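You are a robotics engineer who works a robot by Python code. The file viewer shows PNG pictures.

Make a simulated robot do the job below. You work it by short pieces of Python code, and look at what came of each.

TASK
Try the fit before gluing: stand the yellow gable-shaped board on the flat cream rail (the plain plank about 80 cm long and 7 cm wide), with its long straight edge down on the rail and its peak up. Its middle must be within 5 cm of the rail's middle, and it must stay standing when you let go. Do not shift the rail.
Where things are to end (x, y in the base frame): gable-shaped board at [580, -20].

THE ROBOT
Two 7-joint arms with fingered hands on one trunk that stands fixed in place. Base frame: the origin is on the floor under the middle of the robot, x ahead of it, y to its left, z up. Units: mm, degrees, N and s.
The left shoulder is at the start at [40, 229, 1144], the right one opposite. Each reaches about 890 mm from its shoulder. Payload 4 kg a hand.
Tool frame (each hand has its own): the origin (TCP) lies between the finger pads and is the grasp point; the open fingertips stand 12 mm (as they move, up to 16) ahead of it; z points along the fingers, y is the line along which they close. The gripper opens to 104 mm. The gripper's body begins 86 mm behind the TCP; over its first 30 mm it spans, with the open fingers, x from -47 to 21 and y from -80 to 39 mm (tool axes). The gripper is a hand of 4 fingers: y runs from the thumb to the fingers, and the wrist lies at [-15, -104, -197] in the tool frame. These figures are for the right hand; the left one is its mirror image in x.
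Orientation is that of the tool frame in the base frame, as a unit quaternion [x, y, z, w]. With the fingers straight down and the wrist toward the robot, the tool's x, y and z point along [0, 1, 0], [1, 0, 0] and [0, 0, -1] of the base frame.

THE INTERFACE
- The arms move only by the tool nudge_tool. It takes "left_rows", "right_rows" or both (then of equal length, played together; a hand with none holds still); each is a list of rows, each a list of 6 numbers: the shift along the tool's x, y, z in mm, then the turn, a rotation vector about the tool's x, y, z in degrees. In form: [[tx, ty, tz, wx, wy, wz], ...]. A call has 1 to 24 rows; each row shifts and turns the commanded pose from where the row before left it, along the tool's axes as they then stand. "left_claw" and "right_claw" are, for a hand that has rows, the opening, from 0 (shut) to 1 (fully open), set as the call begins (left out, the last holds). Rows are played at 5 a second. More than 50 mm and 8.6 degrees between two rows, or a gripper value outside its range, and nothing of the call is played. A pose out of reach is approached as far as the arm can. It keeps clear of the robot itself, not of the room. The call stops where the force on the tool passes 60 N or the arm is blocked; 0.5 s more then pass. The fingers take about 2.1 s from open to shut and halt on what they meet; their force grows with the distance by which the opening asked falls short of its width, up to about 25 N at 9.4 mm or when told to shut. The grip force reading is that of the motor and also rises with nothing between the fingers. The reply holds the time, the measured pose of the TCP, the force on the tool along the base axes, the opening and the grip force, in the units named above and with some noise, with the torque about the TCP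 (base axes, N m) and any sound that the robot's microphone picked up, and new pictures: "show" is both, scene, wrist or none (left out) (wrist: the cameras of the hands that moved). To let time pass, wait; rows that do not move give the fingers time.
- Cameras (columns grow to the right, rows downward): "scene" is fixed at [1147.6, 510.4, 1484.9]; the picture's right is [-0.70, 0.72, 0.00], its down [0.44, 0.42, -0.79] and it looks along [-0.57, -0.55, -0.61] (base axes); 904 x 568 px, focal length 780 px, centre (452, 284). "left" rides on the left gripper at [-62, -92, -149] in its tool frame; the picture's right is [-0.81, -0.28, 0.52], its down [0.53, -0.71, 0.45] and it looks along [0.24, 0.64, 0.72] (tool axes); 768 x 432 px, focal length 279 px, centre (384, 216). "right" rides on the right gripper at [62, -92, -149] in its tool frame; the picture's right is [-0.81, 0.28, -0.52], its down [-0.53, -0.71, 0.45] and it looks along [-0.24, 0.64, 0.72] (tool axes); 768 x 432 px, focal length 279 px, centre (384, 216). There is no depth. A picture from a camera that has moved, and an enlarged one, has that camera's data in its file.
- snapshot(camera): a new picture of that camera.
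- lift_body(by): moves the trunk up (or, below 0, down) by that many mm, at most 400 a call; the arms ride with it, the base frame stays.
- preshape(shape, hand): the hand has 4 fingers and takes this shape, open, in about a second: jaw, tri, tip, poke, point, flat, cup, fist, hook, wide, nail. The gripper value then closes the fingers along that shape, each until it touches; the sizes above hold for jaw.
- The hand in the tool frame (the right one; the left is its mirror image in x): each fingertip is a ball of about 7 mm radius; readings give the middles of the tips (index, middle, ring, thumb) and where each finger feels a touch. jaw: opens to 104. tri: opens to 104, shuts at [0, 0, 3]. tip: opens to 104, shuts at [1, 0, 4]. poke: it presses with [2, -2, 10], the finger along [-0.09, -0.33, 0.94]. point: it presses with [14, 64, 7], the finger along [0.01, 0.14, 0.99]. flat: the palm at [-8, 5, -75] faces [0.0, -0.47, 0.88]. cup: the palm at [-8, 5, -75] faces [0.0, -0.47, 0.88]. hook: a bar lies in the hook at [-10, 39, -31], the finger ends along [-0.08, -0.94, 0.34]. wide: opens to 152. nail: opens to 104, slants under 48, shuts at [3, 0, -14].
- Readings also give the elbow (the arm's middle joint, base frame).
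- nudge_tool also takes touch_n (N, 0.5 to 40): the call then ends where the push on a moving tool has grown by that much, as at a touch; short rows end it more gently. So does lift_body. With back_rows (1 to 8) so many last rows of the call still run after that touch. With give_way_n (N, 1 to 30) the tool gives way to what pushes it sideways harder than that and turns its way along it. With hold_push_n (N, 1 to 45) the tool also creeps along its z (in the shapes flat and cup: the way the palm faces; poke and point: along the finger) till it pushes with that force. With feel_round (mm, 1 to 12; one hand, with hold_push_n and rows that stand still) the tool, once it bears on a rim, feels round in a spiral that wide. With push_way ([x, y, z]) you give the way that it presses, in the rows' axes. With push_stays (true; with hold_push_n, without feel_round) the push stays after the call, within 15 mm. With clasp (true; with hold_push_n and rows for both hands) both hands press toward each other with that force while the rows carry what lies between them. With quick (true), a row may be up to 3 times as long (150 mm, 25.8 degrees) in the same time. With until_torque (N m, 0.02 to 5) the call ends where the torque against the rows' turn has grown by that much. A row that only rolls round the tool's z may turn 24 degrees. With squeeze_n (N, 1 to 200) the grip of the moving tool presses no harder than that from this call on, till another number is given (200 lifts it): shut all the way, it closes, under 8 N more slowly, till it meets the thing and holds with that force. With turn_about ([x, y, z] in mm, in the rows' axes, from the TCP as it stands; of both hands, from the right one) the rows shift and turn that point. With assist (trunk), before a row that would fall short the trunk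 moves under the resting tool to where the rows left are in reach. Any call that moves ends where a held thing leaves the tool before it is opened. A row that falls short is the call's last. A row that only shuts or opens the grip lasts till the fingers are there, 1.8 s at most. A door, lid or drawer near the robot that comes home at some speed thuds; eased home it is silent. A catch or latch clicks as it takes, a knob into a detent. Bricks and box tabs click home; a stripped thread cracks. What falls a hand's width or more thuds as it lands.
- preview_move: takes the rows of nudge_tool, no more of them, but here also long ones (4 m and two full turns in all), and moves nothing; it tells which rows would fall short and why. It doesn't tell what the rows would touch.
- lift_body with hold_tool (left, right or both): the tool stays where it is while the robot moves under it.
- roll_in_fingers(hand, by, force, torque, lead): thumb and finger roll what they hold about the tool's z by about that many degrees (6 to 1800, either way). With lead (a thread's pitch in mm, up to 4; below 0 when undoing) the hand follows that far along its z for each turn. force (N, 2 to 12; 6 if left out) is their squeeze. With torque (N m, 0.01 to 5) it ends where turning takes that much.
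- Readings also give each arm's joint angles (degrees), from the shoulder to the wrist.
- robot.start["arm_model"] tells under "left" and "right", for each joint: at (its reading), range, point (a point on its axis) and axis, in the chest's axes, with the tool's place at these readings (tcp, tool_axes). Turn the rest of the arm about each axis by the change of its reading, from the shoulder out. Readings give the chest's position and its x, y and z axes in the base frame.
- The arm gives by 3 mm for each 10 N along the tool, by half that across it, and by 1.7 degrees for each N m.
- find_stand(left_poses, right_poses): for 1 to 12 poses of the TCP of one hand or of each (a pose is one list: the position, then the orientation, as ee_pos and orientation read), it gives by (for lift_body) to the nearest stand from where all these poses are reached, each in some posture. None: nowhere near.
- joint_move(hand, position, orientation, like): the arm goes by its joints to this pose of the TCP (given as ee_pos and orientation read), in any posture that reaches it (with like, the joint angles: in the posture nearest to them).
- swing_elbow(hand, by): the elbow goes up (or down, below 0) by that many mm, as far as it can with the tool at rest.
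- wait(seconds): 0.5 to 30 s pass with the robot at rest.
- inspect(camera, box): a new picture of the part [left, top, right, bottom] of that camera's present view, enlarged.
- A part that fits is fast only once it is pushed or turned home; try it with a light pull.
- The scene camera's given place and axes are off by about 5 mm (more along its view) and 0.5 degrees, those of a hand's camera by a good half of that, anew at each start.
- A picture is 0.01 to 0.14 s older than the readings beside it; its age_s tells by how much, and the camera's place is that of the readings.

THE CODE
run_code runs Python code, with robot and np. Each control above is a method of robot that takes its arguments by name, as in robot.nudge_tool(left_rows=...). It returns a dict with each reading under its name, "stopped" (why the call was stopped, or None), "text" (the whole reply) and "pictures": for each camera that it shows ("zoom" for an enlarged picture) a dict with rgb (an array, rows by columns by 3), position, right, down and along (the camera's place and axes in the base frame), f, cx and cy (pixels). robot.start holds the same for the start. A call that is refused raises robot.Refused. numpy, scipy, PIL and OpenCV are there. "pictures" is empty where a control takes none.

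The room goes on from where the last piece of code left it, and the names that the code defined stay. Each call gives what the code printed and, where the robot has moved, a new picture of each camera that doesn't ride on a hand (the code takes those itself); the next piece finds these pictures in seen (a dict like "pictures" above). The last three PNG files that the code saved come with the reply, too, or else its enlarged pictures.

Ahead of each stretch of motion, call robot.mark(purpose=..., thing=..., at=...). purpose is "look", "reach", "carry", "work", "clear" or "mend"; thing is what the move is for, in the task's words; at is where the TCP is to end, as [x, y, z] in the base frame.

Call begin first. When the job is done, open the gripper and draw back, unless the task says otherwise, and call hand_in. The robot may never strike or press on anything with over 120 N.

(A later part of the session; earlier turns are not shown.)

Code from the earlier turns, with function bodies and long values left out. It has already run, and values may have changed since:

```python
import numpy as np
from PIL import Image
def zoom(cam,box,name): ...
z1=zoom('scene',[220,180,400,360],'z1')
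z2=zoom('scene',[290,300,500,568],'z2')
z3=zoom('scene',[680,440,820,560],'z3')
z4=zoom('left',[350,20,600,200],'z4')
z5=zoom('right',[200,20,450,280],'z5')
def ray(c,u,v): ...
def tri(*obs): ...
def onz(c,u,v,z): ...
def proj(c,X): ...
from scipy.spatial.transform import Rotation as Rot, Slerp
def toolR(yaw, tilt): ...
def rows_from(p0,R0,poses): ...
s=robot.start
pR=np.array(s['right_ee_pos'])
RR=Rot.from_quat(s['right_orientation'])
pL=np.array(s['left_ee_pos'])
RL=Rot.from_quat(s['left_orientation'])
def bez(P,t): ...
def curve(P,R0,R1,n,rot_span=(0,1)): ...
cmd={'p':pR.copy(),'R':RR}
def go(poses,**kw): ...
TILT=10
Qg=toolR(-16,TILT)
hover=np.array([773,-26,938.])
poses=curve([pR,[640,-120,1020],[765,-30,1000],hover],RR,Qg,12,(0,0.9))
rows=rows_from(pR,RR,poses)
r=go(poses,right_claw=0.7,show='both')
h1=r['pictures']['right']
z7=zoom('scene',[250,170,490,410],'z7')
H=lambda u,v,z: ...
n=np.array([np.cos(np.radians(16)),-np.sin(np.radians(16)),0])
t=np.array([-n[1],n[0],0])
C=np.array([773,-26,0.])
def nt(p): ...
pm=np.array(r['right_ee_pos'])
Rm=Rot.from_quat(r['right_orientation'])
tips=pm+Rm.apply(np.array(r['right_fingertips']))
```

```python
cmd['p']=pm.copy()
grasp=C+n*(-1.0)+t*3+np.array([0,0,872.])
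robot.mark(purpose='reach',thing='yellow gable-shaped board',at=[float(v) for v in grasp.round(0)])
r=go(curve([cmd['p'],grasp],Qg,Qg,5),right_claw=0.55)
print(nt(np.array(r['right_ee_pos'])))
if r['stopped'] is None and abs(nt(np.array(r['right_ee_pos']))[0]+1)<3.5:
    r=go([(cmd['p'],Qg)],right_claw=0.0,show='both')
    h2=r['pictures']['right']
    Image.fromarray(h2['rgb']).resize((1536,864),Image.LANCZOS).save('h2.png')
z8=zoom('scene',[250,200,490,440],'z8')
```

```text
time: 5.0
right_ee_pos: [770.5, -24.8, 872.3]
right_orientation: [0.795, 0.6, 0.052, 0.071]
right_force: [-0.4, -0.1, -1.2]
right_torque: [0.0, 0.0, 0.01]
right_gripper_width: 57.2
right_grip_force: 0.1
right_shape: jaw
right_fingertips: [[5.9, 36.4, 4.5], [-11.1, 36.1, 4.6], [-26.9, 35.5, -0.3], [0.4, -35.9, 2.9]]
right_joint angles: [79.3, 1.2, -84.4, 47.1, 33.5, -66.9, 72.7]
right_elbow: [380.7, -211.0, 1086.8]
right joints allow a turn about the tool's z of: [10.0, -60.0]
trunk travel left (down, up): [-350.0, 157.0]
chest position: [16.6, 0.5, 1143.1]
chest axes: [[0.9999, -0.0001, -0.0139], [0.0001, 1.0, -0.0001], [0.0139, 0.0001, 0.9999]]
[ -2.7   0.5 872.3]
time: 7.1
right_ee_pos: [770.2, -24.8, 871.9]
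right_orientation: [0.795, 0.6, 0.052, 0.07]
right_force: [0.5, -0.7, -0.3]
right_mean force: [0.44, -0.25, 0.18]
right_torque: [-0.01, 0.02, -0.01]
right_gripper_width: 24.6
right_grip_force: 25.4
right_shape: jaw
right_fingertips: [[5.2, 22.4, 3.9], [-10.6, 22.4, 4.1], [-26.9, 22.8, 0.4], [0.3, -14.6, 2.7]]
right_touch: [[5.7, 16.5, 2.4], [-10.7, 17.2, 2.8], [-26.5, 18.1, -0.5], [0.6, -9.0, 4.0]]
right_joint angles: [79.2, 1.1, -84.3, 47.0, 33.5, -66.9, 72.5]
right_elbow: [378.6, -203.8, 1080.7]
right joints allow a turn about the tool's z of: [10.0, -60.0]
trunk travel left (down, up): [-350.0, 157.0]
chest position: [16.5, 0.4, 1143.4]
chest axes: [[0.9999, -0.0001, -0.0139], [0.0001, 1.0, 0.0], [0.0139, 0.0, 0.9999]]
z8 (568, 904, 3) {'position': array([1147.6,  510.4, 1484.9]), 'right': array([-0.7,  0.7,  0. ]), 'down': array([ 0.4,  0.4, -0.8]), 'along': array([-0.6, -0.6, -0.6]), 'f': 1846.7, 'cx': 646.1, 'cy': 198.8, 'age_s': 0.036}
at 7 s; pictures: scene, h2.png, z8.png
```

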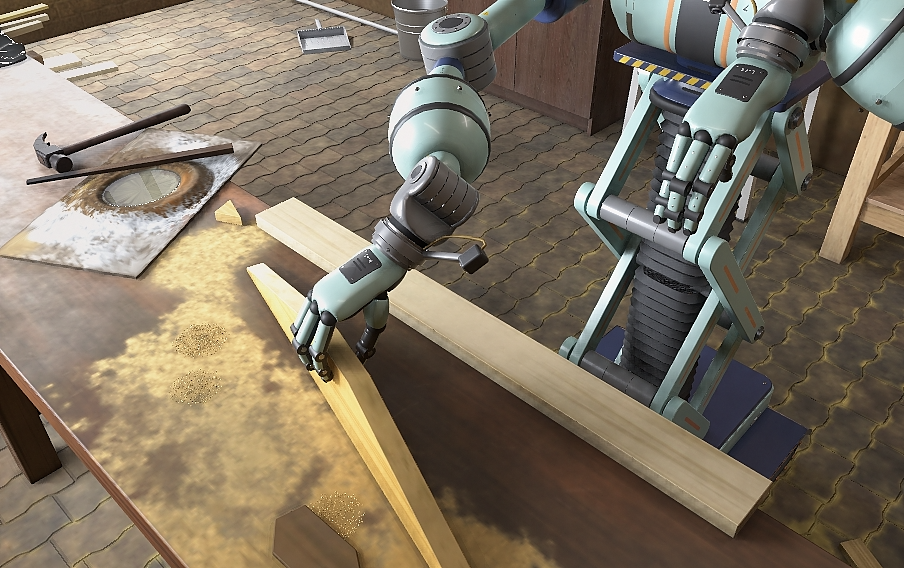

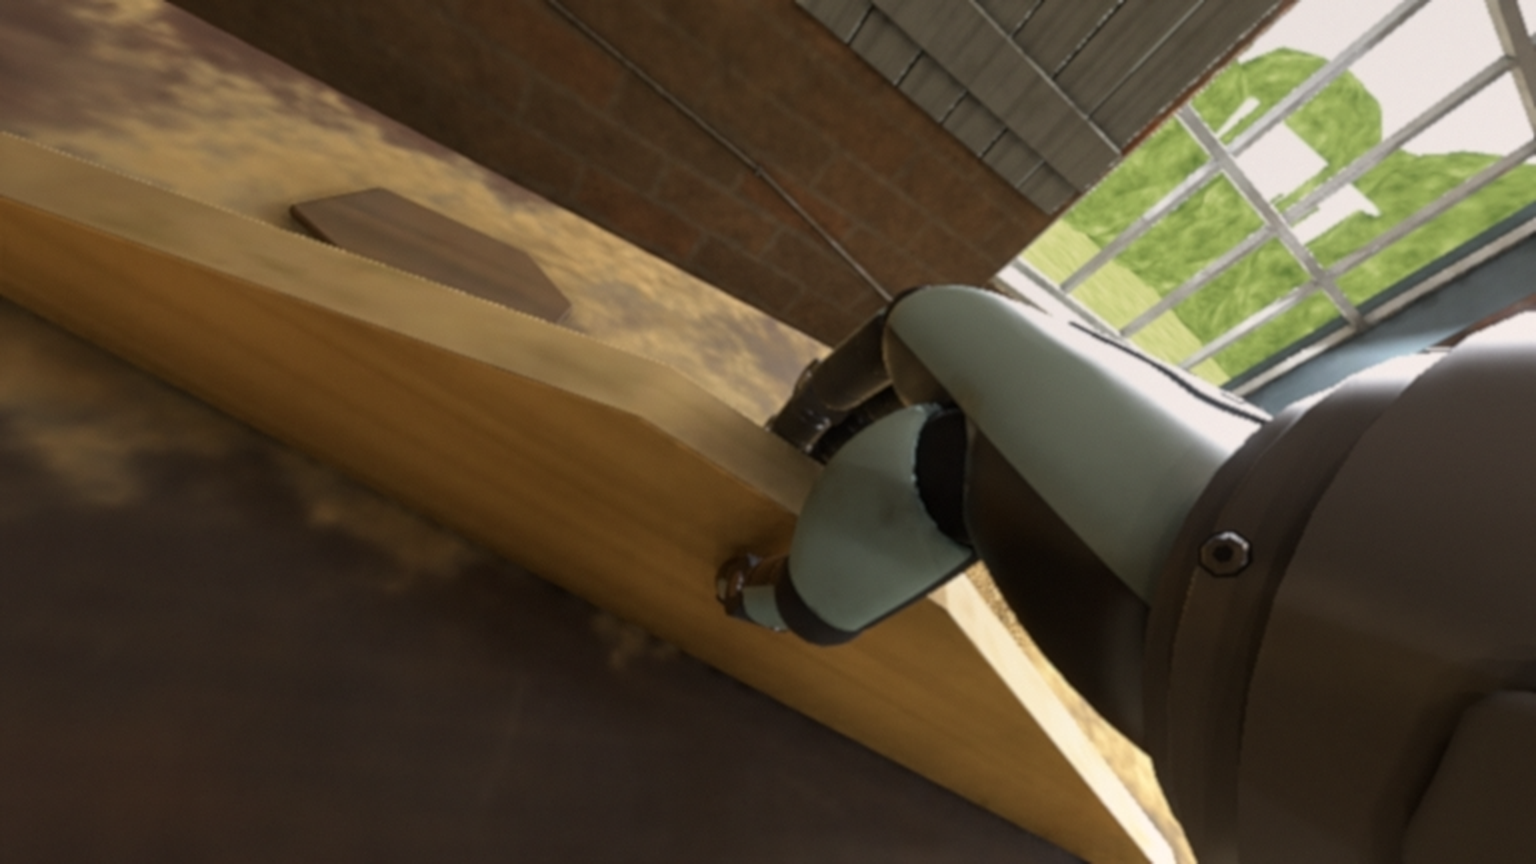

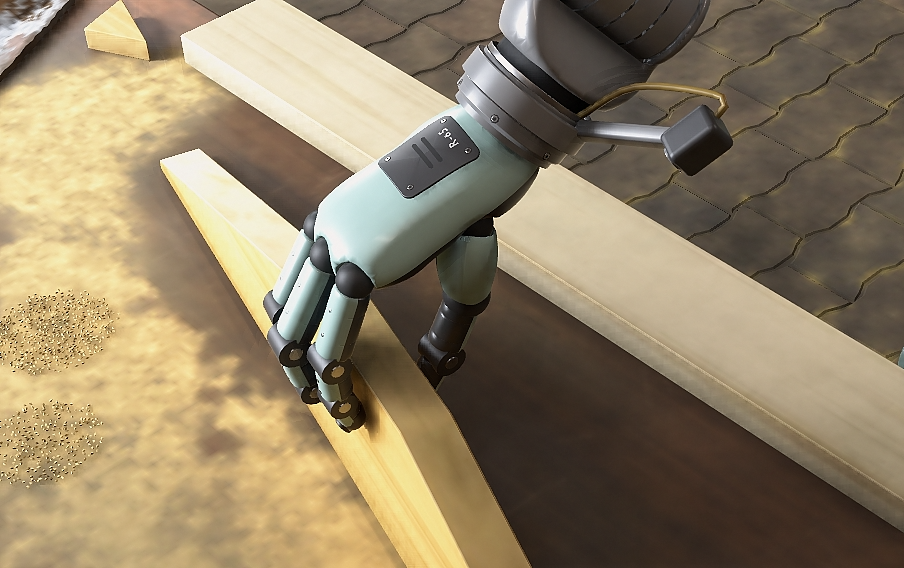

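```python
pg=np.array(r['right_ee_pos']);Rg=Rot.from_quat(r['right_orientation'])
cmd['p']=pg.copy()
robot.mark(purpose='carry',thing='yellow gable-shaped board',at=[576,-19,894])
up=pg+np.array([-12,0,58.])
r=go(curve([pg,pg+[0,0,35],up],Qg,Qg,6),show='both')
h3=r['pictures']['right']
Image.fromarray(h3['rgb']).resize((1536,864),Image.LANCZOS).save('h3.png')
l3=robot.snapshot(camera='left')['pictures']['left']
Image.fromarray(l3['rgb']).resize((1536,864),Image.LANCZOS).save('l3.png')
```

```text
time: 9.3
right_ee_pos: [757.5, -23.6, 929.3]
right_orientation: [0.795, 0.601, 0.051, 0.068]
right_force: [0.7, 0.6, -5.1]
right_torque: [0.0, 0.0, -0.03]
right_gripper_width: 22.6
right_grip_force: 25.2
right_shape: jaw
right_fingertips: [[5.1, 21.5, 3.9], [-11.0, 21.3, 3.9], [-28.5, 21.5, -0.1], [0.8, -14.7, 2.9]]
right_touch: [[5.3, 16.7, 2.8], [-11.2, 16.5, 2.4], [-27.0, 15.9, -1.0], [-0.4, -8.8, 3.1]]
right_joint angles: [82.9, 4.5, -81.3, 56.1, 35.0, -74.8, 71.8]
right_elbow: [382.0, -225.7, 1104.4]
right joints allow a turn about the tool's z of: [20.0, -80.0]
trunk travel left (down, up): [-350.0, 157.0]
chest position: [15.7, 0.4, 1143.8]
chest axes: [[0.9999, 0.0, -0.0145], [0.0, 1.0, 0.0], [0.0145, 0.0, 0.9999]]
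at 9 s; pictures: scene, h3.png, l3.png
```

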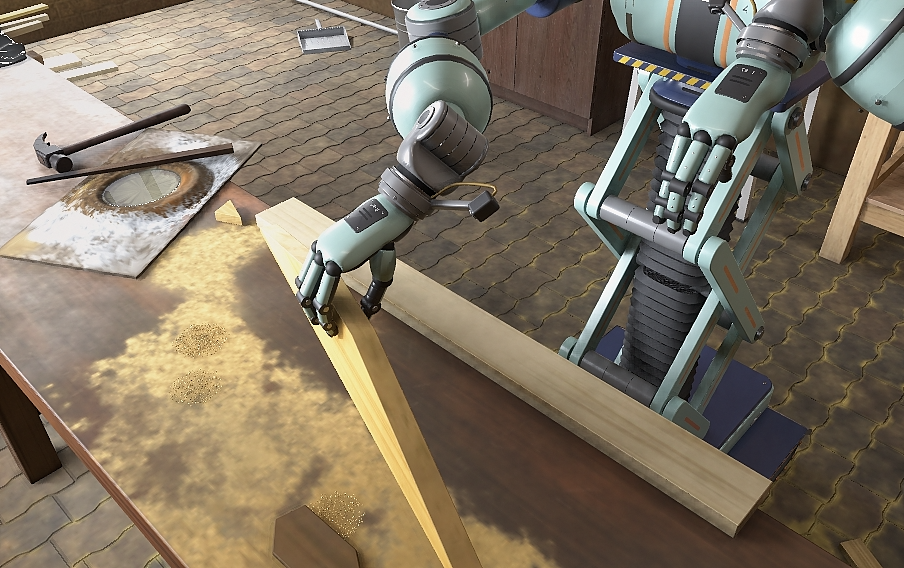

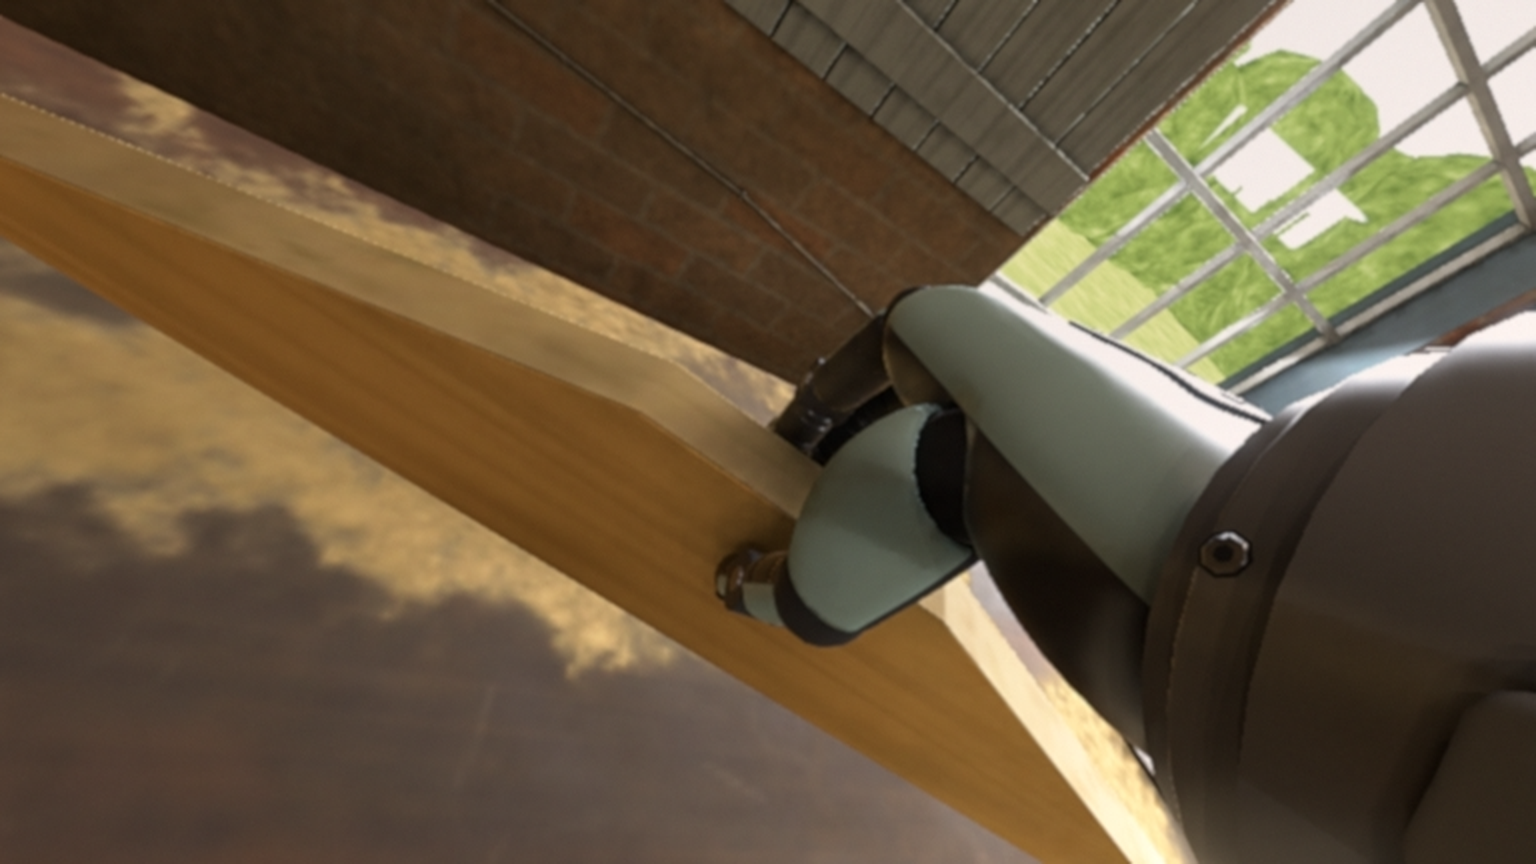

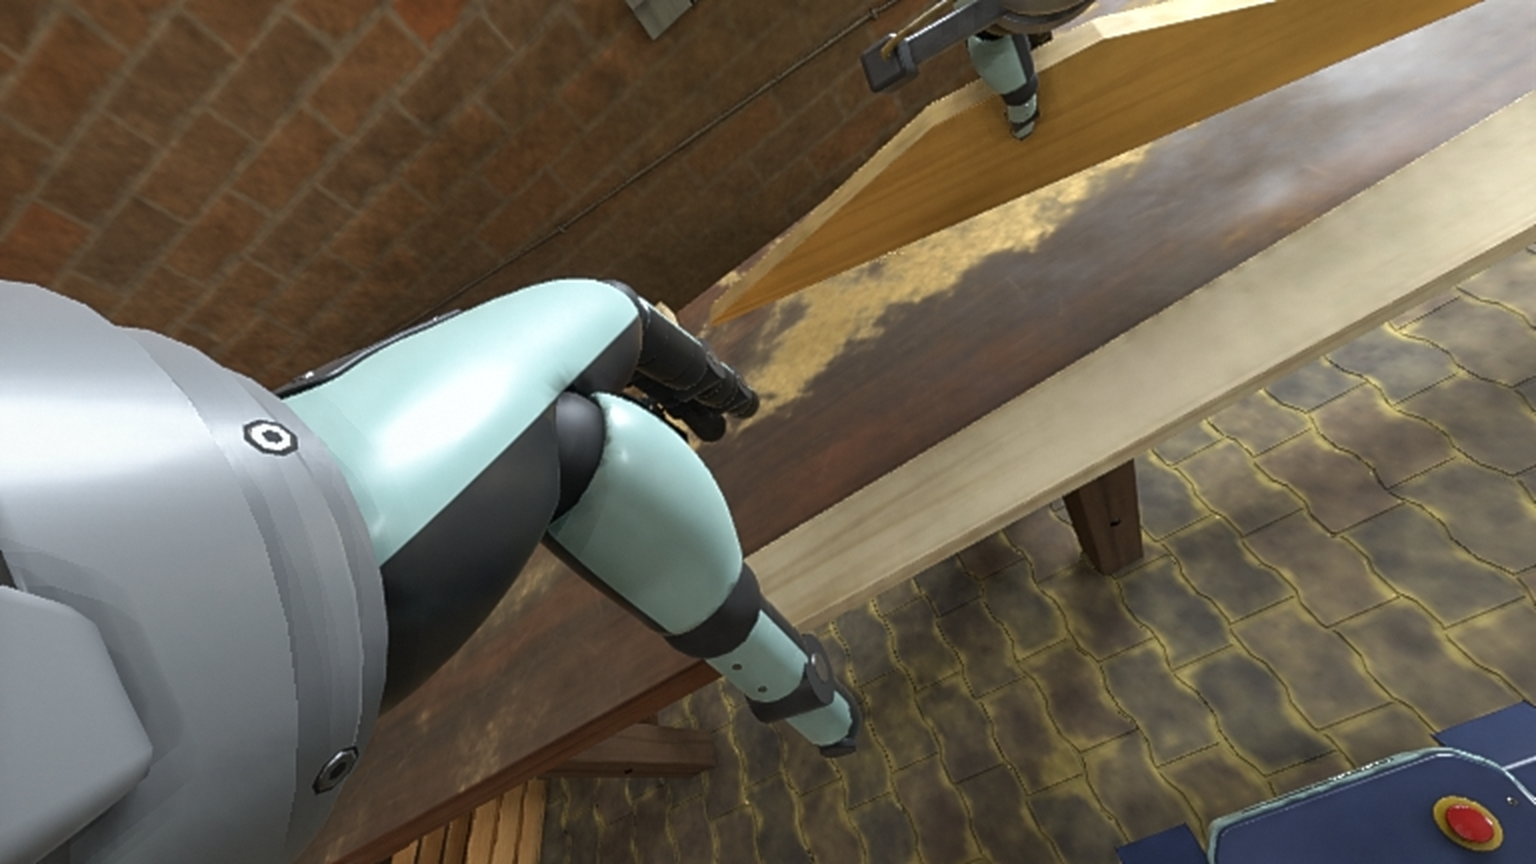

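```python
s3=r['pictures']['scene']
za=zoom('scene',[230,190,370,330],'za')
zb=zoom('scene',[310,320,520,568],'zb')
zc=zoom('left',[330,0,650,180],'zc')
```

```text
za (568, 904, 3) {'position': array([1147.6,  510.4, 1484.9]), 'right': array([-0.7,  0.7,  0. ]), 'down': array([ 0.4,  0.4, -0.8]), 'along': array([-0.6, -0.6, -0.6]), 'f': 3165.7, 'cx': 1068.7, 'cy': 381.4, 'age_s': 0.045}
zb (568, 904, 3) {'position': array([1147.6,  510.4, 1484.9]), 'right': array([-0.7,  0.7,  0. ]), 'down': array([ 0.4,  0.4, -0.8]), 'along': array([-0.6, -0.6, -0.6]), 'f': 1787.1, 'cx': 536.7, 'cy': -82.5, 'age_s': 0.045}
zc (432, 768, 3) {'position': array([ 383.1,  146.4, 1213.3]), 'right': array([-0.3, -0.8, -0.5]), 'down': array([-0.7,  0.5, -0.5]), 'along': array([ 0.6,  0.2, -0.7]), 'f': 669.7, 'cx': 129.6, 'cy': 518.4, 'age_s': 0.046}
at 9 s; pictures: za.png, zb.png, zc.png
```

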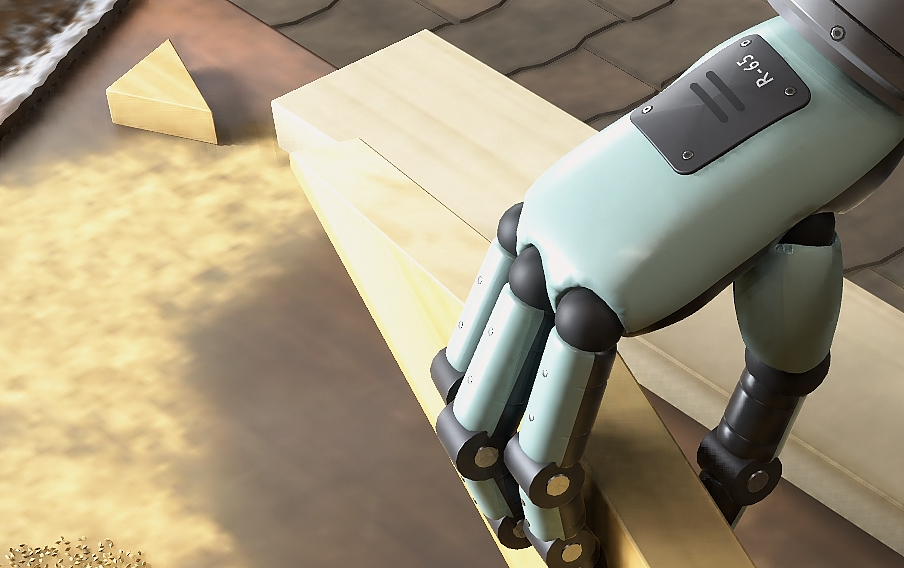

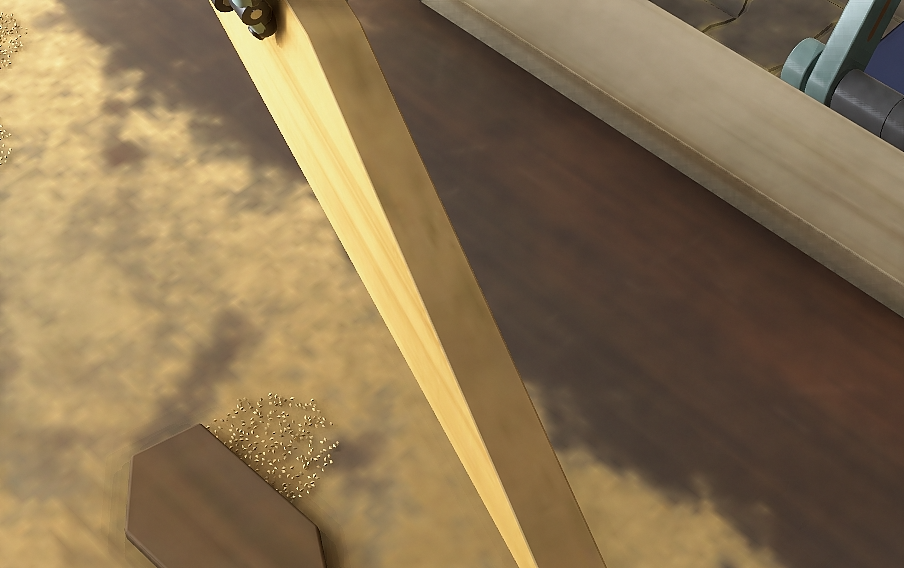

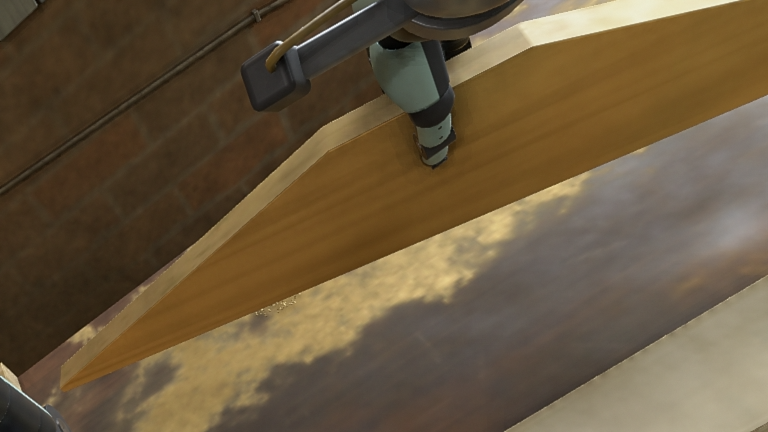

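```python
from scipy.optimize import least_squares
# board frame: x across (away from robot), y along (to left), z up; origin at middle of the bottom edge
def verts(g):
    Lh,Th,Hh,e,w=g
    V={}
    for s,x in (('n',-w/2),('f',w/2)):
        V['RB'+s]=[x,-Lh,0];V['RT'+s]=[x,-Lh,e];V['P1'+s]=[x,-Th,Hh];V['P2'+s]=[x,Th,Hh];V['LT'+s]=[x,Lh,e];V['LB'+s]=[x,Lh,0]
    return {k:np.array(v,float) for k,v in V.items()}
def resid(pose,g,obs):
    R=Rot.from_euler('ZYX',pose[3:6],degrees=True);V={k:pose[:3]+R.apply(v) for k,v in verts(g).items()};out=[]
    for c,key,u,v in obs:
        p,d=ray(c,u,v)
        if isinstance(key,str):
            e=np.cross(V[key]-p,d);out+=list(e)
        else:
            a,b=V[key[0]],V[key[1]];m=np.cross(b-a,d);out.append((a-p)@m/np.linalg.norm(m))
    return np.array(out)
def half(c): 
    d=dict(c);d['f']=c['f']*2;d['cx']=c['cx']*2;d['cy']=c['cy']*2;return d
H1,H2,H3=half(h1),half(h2),half(h3)
bn=('RBn','LBn');bf=('RBf','LBf')
obs0=[(z1,'P1n',511,434),(z4,'P1n',560,80),(z5,'P1n',338,143),(z1,'P1f',452,456),(z4,'P1f',547,62),(z5,'P1f',356,135),
(z2,'P2n',399,163),(z4,'P2n',383,169),(z2,'P2f',358,186),(z4,'P2f',374,151),(z1,'RTn',303,262),(z1,'RTf',252,278),(z4,'LBn',133,389),(z4,'LTf',131,364),
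(z4,bn,768,117),(z4,bn,450,253),(z5,bn,497,405),(z5,bn,300,208),(z5,bn,100,5),(z1,bf,254,287),(z1,bf,424,568),(z2,bf,527,568),
(z2,('P2n','LTn'),611,568),(z2,('P2f','LTf'),549,568),
(H1,'P2n',549,533),(H1,'P2f',583,481),(H1,bn,0,410),(H1,bn,500,651),(H1,bn,945,862),(H1,('P2n','LTn'),0,351),(H1,('P2f','LTf'),0,286),
(H2,'P2n',637,414),(H2,'P2f',668,363),(H2,'P1n',946,609),(H2,bn,0,296),(H2,bn,1085,862),(H2,('P2n','LTn'),0,195),(H2,('P2f','LTf'),0,131),(H2,('P1n','RTn'),1148,862)]
f=least_squares(lambda x:resid(x[:6],x[6:],obs0),[773,-26,805,-16,0,0,320,56,95,4,24])
np.set_printoptions(precision=2,suppress=True)
print(f.x,np.sqrt(np.mean(f.fun**2)));G=f.x[6:];pose0=f.x[:6]
obs1=[(za,'RTn',360,139),(za,'RTf',290,156),(za,bf,292,170),(za,bf,505,568),(zb,bf,212,5),(zb,bf,519,568),(zb,('P2n','LTn'),606,568),(zb,('P2f','LTf'),537,568),(zb,'P2n',357,18),(zb,'P2f',310,42),
(zc,'P1n',531,46),(zc,'P1f',520,24),(zc,'P2n',329,151),(zc,'P2f',321,128),(zc,'LBn',63,391),(zc,bn,768,96),(zc,bn,400,248),
(H3,'P2n',641,409),(H3,'P2f',677,362),(H3,'P1n',944,619),(H3,bn,0,236),(H3,bn,1034,862),(H3,('P2n','LTn'),0,154),(H3,('P2f','LTf'),0,93),(H3,('P1n','RTn'),1130,862)]
f1=least_squares(lambda x:resid(x,G,obs1),[761,-26,862,-16,0,0])
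print(f1.x,np.sqrt(np.mean(f1.fun**2)));pose1=f1.x
```

```text
[774.51 -25.55 803.2  -16.09  -0.44  -0.1  319.16  55.57  96.61   7.88
  25.37] 1.5980445883796792
[763.9  -25.66 861.86 -19.44  -2.48   0.12] 1.538066346628984
at 9 s; pictures: none, as the robot has not moved
```

```python
pm=np.array(r['right_ee_pos'])
def tool_for(board_now,board_new,p,R):
    Rb0=Rot.from_euler('ZYX',board_now[3:6],degrees=True);Rb1=Rot.from_euler('ZYX',board_new[3:6],degrees=True)
    D=Rb1*Rb0.inv()
    return np.array(board_new[:3])+D.apply(p-board_now[:3]),D*R
pT,RT=tool_for(pose1,[580,-20,842,0,-0.3,0],cmd['p'],cmd['R'])
print(pT,RT.as_quat())
poses=curve([cmd['p'],[690,-22,940],[pT[0]+5,pT[1],940],pT],cmd['R'],RT,13,(0,0.88))
rows=rows_from(cmd['p'],cmd['R'],poses)
print(np.array([p for p,_ in poses]));pv=robot.preview_move(right_rows=rows)['text'];print(pv)
if 'every row is in reach' in pv:
    robot.mark(purpose='carry',thing='yellow gable-shaped board',at=[float(pT[0].round()),float(pT[1].round()),894])
    r=go(poses,show='both')
    h4=r['pictures']['right'];H4=half(h4)
    Image.fromarray(h4['rgb']).resize((1536,864),Image.LANCZOS).save('h4.png')
    l4=robot.snapshot(camera='left')['pictures']['left'];L4=half(l4)
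    Image.fromarray(l4['rgb']).resize((1536,864),Image.LANCZOS).save('l4.png')
    s4=r['pictures']['scene'];S4=half(s4)
    Image.fromarray(s4['rgb']).resize((1808,1136),Image.LANCZOS).save('s4.png')
```

```text
[576.93 -20.94 910.21] [0.68 0.73 0.05 0.05]
[[752.22 -24.56 930.75]
 [741.98 -24.19 932.02]
 [728.24 -23.74 933.44]
 [711.76 -23.27 934.71]
 [693.3  -22.81 935.62]
 [673.66 -22.38 935.97]
 [653.63 -21.99 935.55]
 [634.03 -21.66 934.2 ]
 [615.72 -21.39 931.72]
 [599.65 -21.17 927.89]
 [586.96 -21.03 922.48]
 [579.24 -20.96 915.75]
 [576.93 -20.94 910.21]]
every row is in reach
right fingertips at the last pose, as now bent (base frame): [[598.0, -14.0, 910.0], [598.0, -30.0, 911.0], [599.0, -47.0, 914.0], [563.0, -20.0, 906.0]]
time: 12.3
right_ee_pos: [576.0, -19.5, 911.0]
right_orientation: [0.685, 0.726, 0.05, 0.046]
right_force: [-0.3, -0.2, -5.5]
right_torque: [0.0, 0.02, 0.01]
right_gripper_width: 22.7
right_grip_force: 25.1
right_shape: jaw
right_fingertips: [[5.1, 21.5, 3.9], [-11.0, 21.3, 3.9], [-28.5, 21.5, -0.1], [-1.1, -14.4, 2.4]]
right_touch: [[4.5, 17.1, 3.0], [-10.5, 17.0, 2.7], [-27.8, 15.8, -1.6], [-0.5, -8.9, 3.0]]
right_joint angles: [77.7, 25.5, -83.6, 108.3, 35.3, -84.9, 78.8]
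right_elbow: [354.6, -349.8, 1079.4]
right joints allow a turn about the tool's z of: [110.0, -210.0]
trunk travel left (down, up): [-350.0, 157.0]
chest position: [16.4, 0.9, 1145.9]
chest axes: [[0.9999, 0.0, -0.0141], [0.0, 1.0, -0.0001], [0.0141, 0.0001, 0.9999]]
at 12 s; pictures: scene, h4.png, l4.png, s4.png
```

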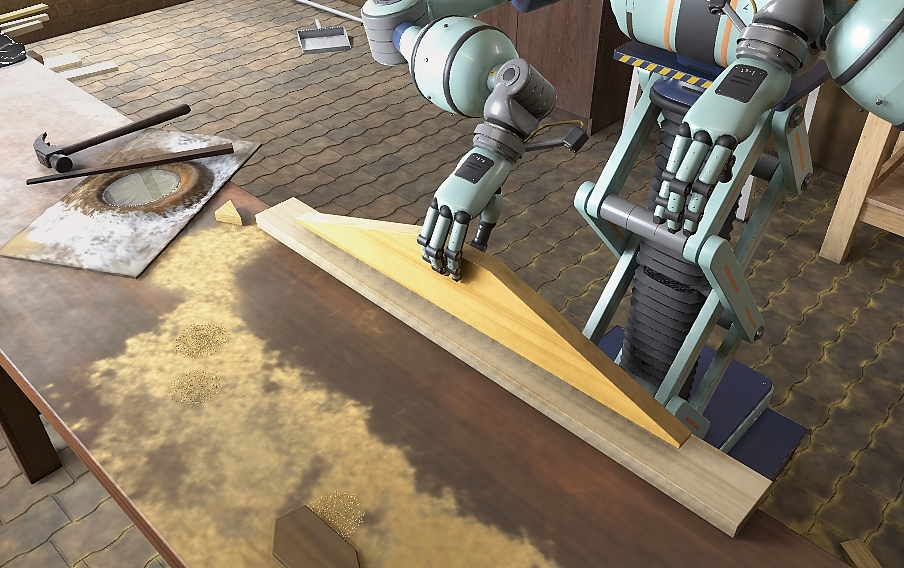

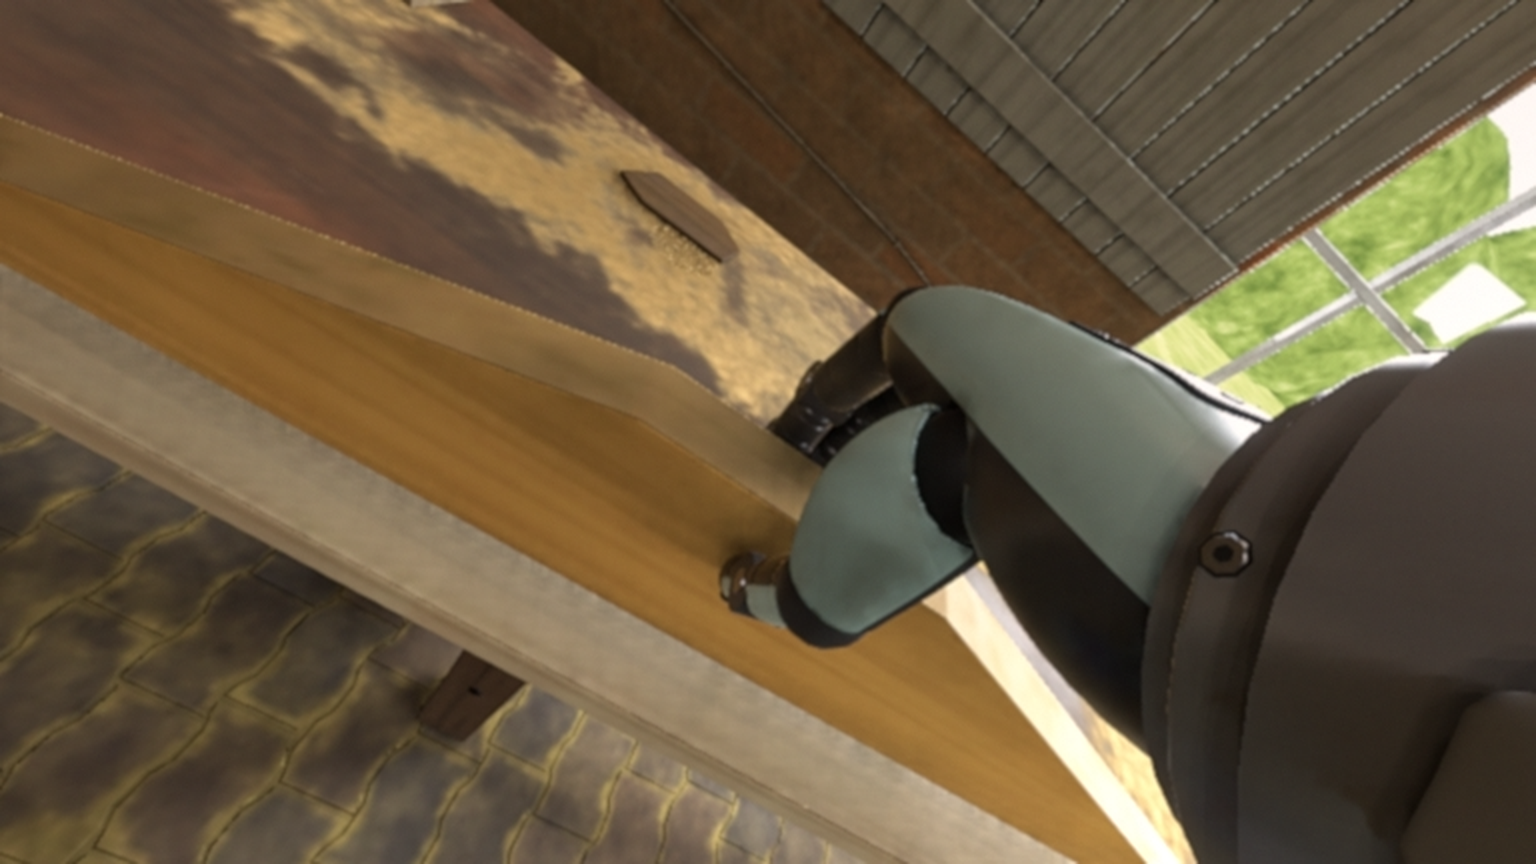

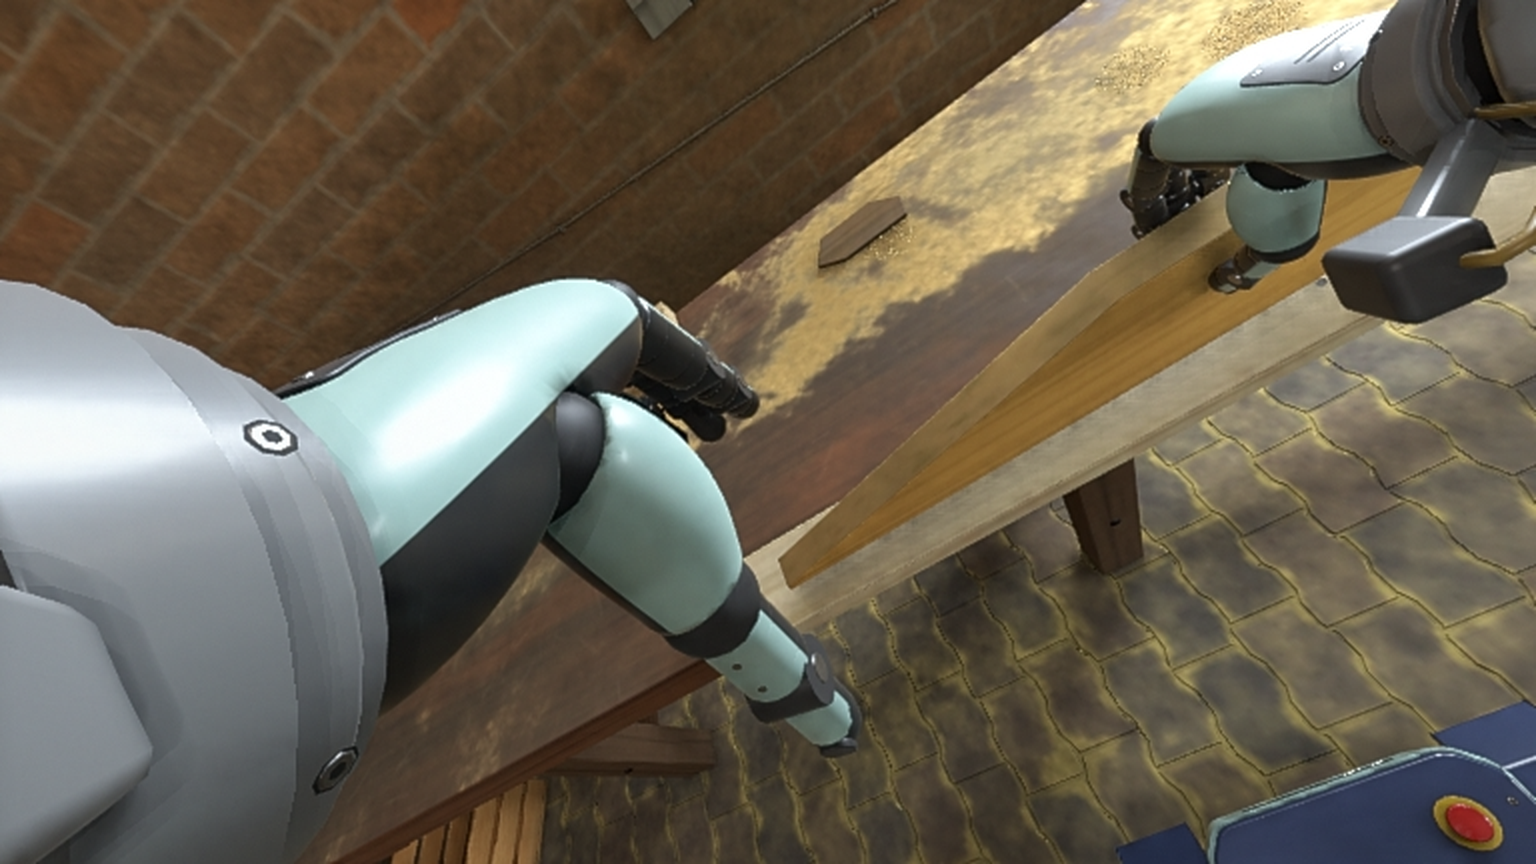

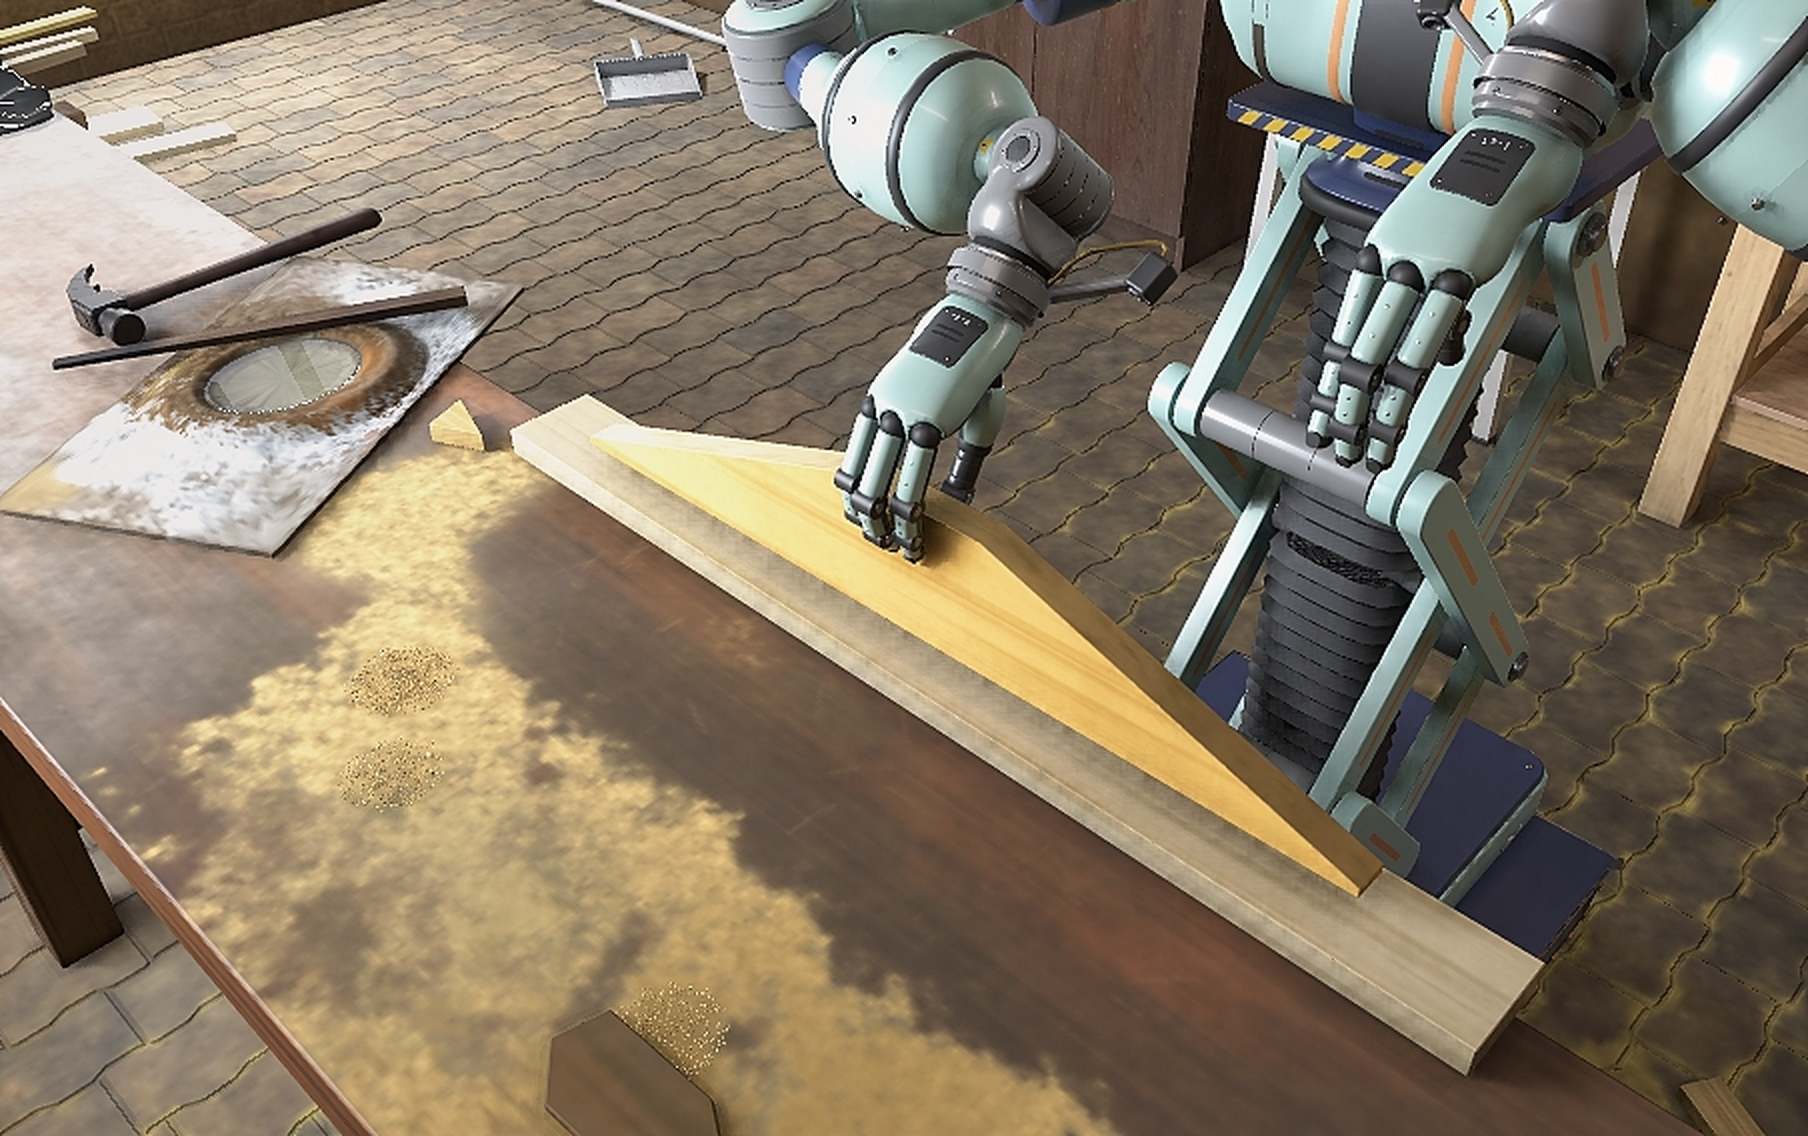

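```python
obs2=[(S4,'RTf',591,436),(S4,'RTn',619,423),(S4,'LBf',1359,895),(S4,'LTf',1361,886),(S4,'LTn',1382,866),(S4,'P2f',977,541),(S4,'P2n',1003,524),(S4,bf,594,444),
(L4,'LBn',791,589),(L4,'LTf',779,559),(L4,'P2n',1113,304),(L4,'P2f',1091,272),(L4,bn,1320,277),
(H4,'P2n',640,416),(H4,'P2f',673,365),(H4,'P1n',946,616),(H4,bn,0,263),(H4,bn,1020,862),(H4,('P2n','LTn'),0,178),(H4,('P2f','LTf'),0,113),(H4,('P1n','RTn'),1135,862)]
f2=least_squares(lambda x:resid(x,G,obs2),[580,-20,842,0,0,0])
print(f2.x,np.sqrt(np.mean(f2.fun**2)));pose2=f2.x
print('table edge',onz(z3,487,323,804),onz(z3,882,567,804),onz(z1,333,85,804),onz(z1,200,3,804))
print('rail near edge (right cam)',onz(H4,0,368,827),onz(H4,880,840,827),' left cam',onz(L4,1000,512,827),onz(L4,1340,325,827))
print('rail corners',[onz(z1,401,54,827),onz(z1,281,110,827),onz(z3,557,197,827),onz(z3,396,403,827)])
```

```text
[578.97 -21.12 841.48   1.07  -0.04   0.12] 2.8581553888632856
table edge [564.97 389.6  804.  ] [564.49 476.97 804.  ] [ 566.62 -462.91  804.  ] [ 567.23 -585.29  804.  ]
rail near edge (right cam) [538.48 193.44 827.  ] [ 543.45 -148.63  827.  ]  left cam [546.32 141.71 827.  ] [546.71 -79.01 827.  ]
rail corners [array([ 544.27, -429.72,  827.  ]), array([ 617.99, -429.25,  827.  ]), array([543.02, 389.1 , 827.  ]), array([616.47, 389.46, 827.  ])]
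at 12 s; pictures: none, as the robot has not moved
```

```python
pA,RA=tool_for(pose2,[582.5,-20,832,0,-0.2,0.0],cmd['p'],cmd['R'])
S=Slerp([0,1],Rot.concatenate([cmd['R'],RA]))
poses=[(cmd['p']+(pA-cmd['p'])*u,S(u)) for u in (0.3,0.7,1.0)]+[(pA-[0,0,1.5*k],RA) for k in range(1,9)]
robot.mark(purpose='carry',thing='yellow gable-shaped board',at=[float(pA[0].round()),float(pA[1].round()),895])
r=go(poses,touch_n=4.5,show='both')
print(r['stopped'])
h5=r['pictures']['right'];H5=half(h5)
Image.fromarray(h5['rgb']).resize((1536,864),Image.LANCZOS).save('h5.png')
zd=zoom('scene',[240,180,400,290],'zd')
ze=zoom('scene',[620,400,790,545],'ze')
```

```text
time: 15.0
right_ee_pos: [579.0, -20.5, 894.1]
right_orientation: [0.691, 0.72, 0.047, 0.047]
right_force: [0.3, -0.2, -4.9]
right_torque: [0.01, 0.04, -0.04]
right_gripper_width: 22.3
right_grip_force: 24.9
right_shape: jaw
right_fingertips: [[5.1, 21.5, 3.9], [-10.7, 20.8, 3.4], [-27.0, 22.3, -0.2], [-1.1, -14.4, 2.4]]
right_touch: [[5.2, 16.7, 3.5], [-11.5, 16.6, 3.1], [-27.0, 16.3, -0.2], [-1.4, -9.2, 3.1]]
right_joint angles: [76.1, 24.9, -84.3, 106.9, 33.2, -84.6, 79.5]
right_elbow: [356.3, -345.8, 1068.8]
right joints allow a turn about the tool's z of: [120.0, -210.0]
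trunk travel left (down, up): [-352.0, 155.0]
chest position: [16.4, 0.8, 1145.9]
chest axes: [[0.9999, 0.0, -0.0141], [0.0, 1.0, 0.0], [0.0141, 0.0, 0.9999]]
stopped in row 11 (right hand): the force on the tool changed by as much as was asked; the commanded pose now lies on the row's line, as far along as the tool got
stopped in row 11 (right hand): the force on the tool changed by as much as was asked; the commanded pose now lies on the row's line, as far along as the tool got
zd (568, 904, 3) {'position': array([1147.6,  510.4, 1484.9]), 'right': array([-0.7 ,  0.72,  0.  ]), 'down': array([ 0.44,  0.42, -0.79]), 'along': array([-0.57, -0.55, -0.61]), 'f': 4029.1, 'cx': 1133.6, 'cy': 537.0, 'age_s': 0.026}
ze (568, 904, 3) {'position': array([1147.6,  510.4, 1484.9]), 'right': array([-0.7 ,  0.72,  0.  ]), 'down': array([ 0.44,  0.42, -0.79]), 'along': array([-0.57, -0.55, -0.61]), 'f': 3056.6, 'cx': -539.1, 'cy': -454.4, 'age_s': 0.026}
at 15 s; pictures: scene, h5.png, zd.png, ze.png
```

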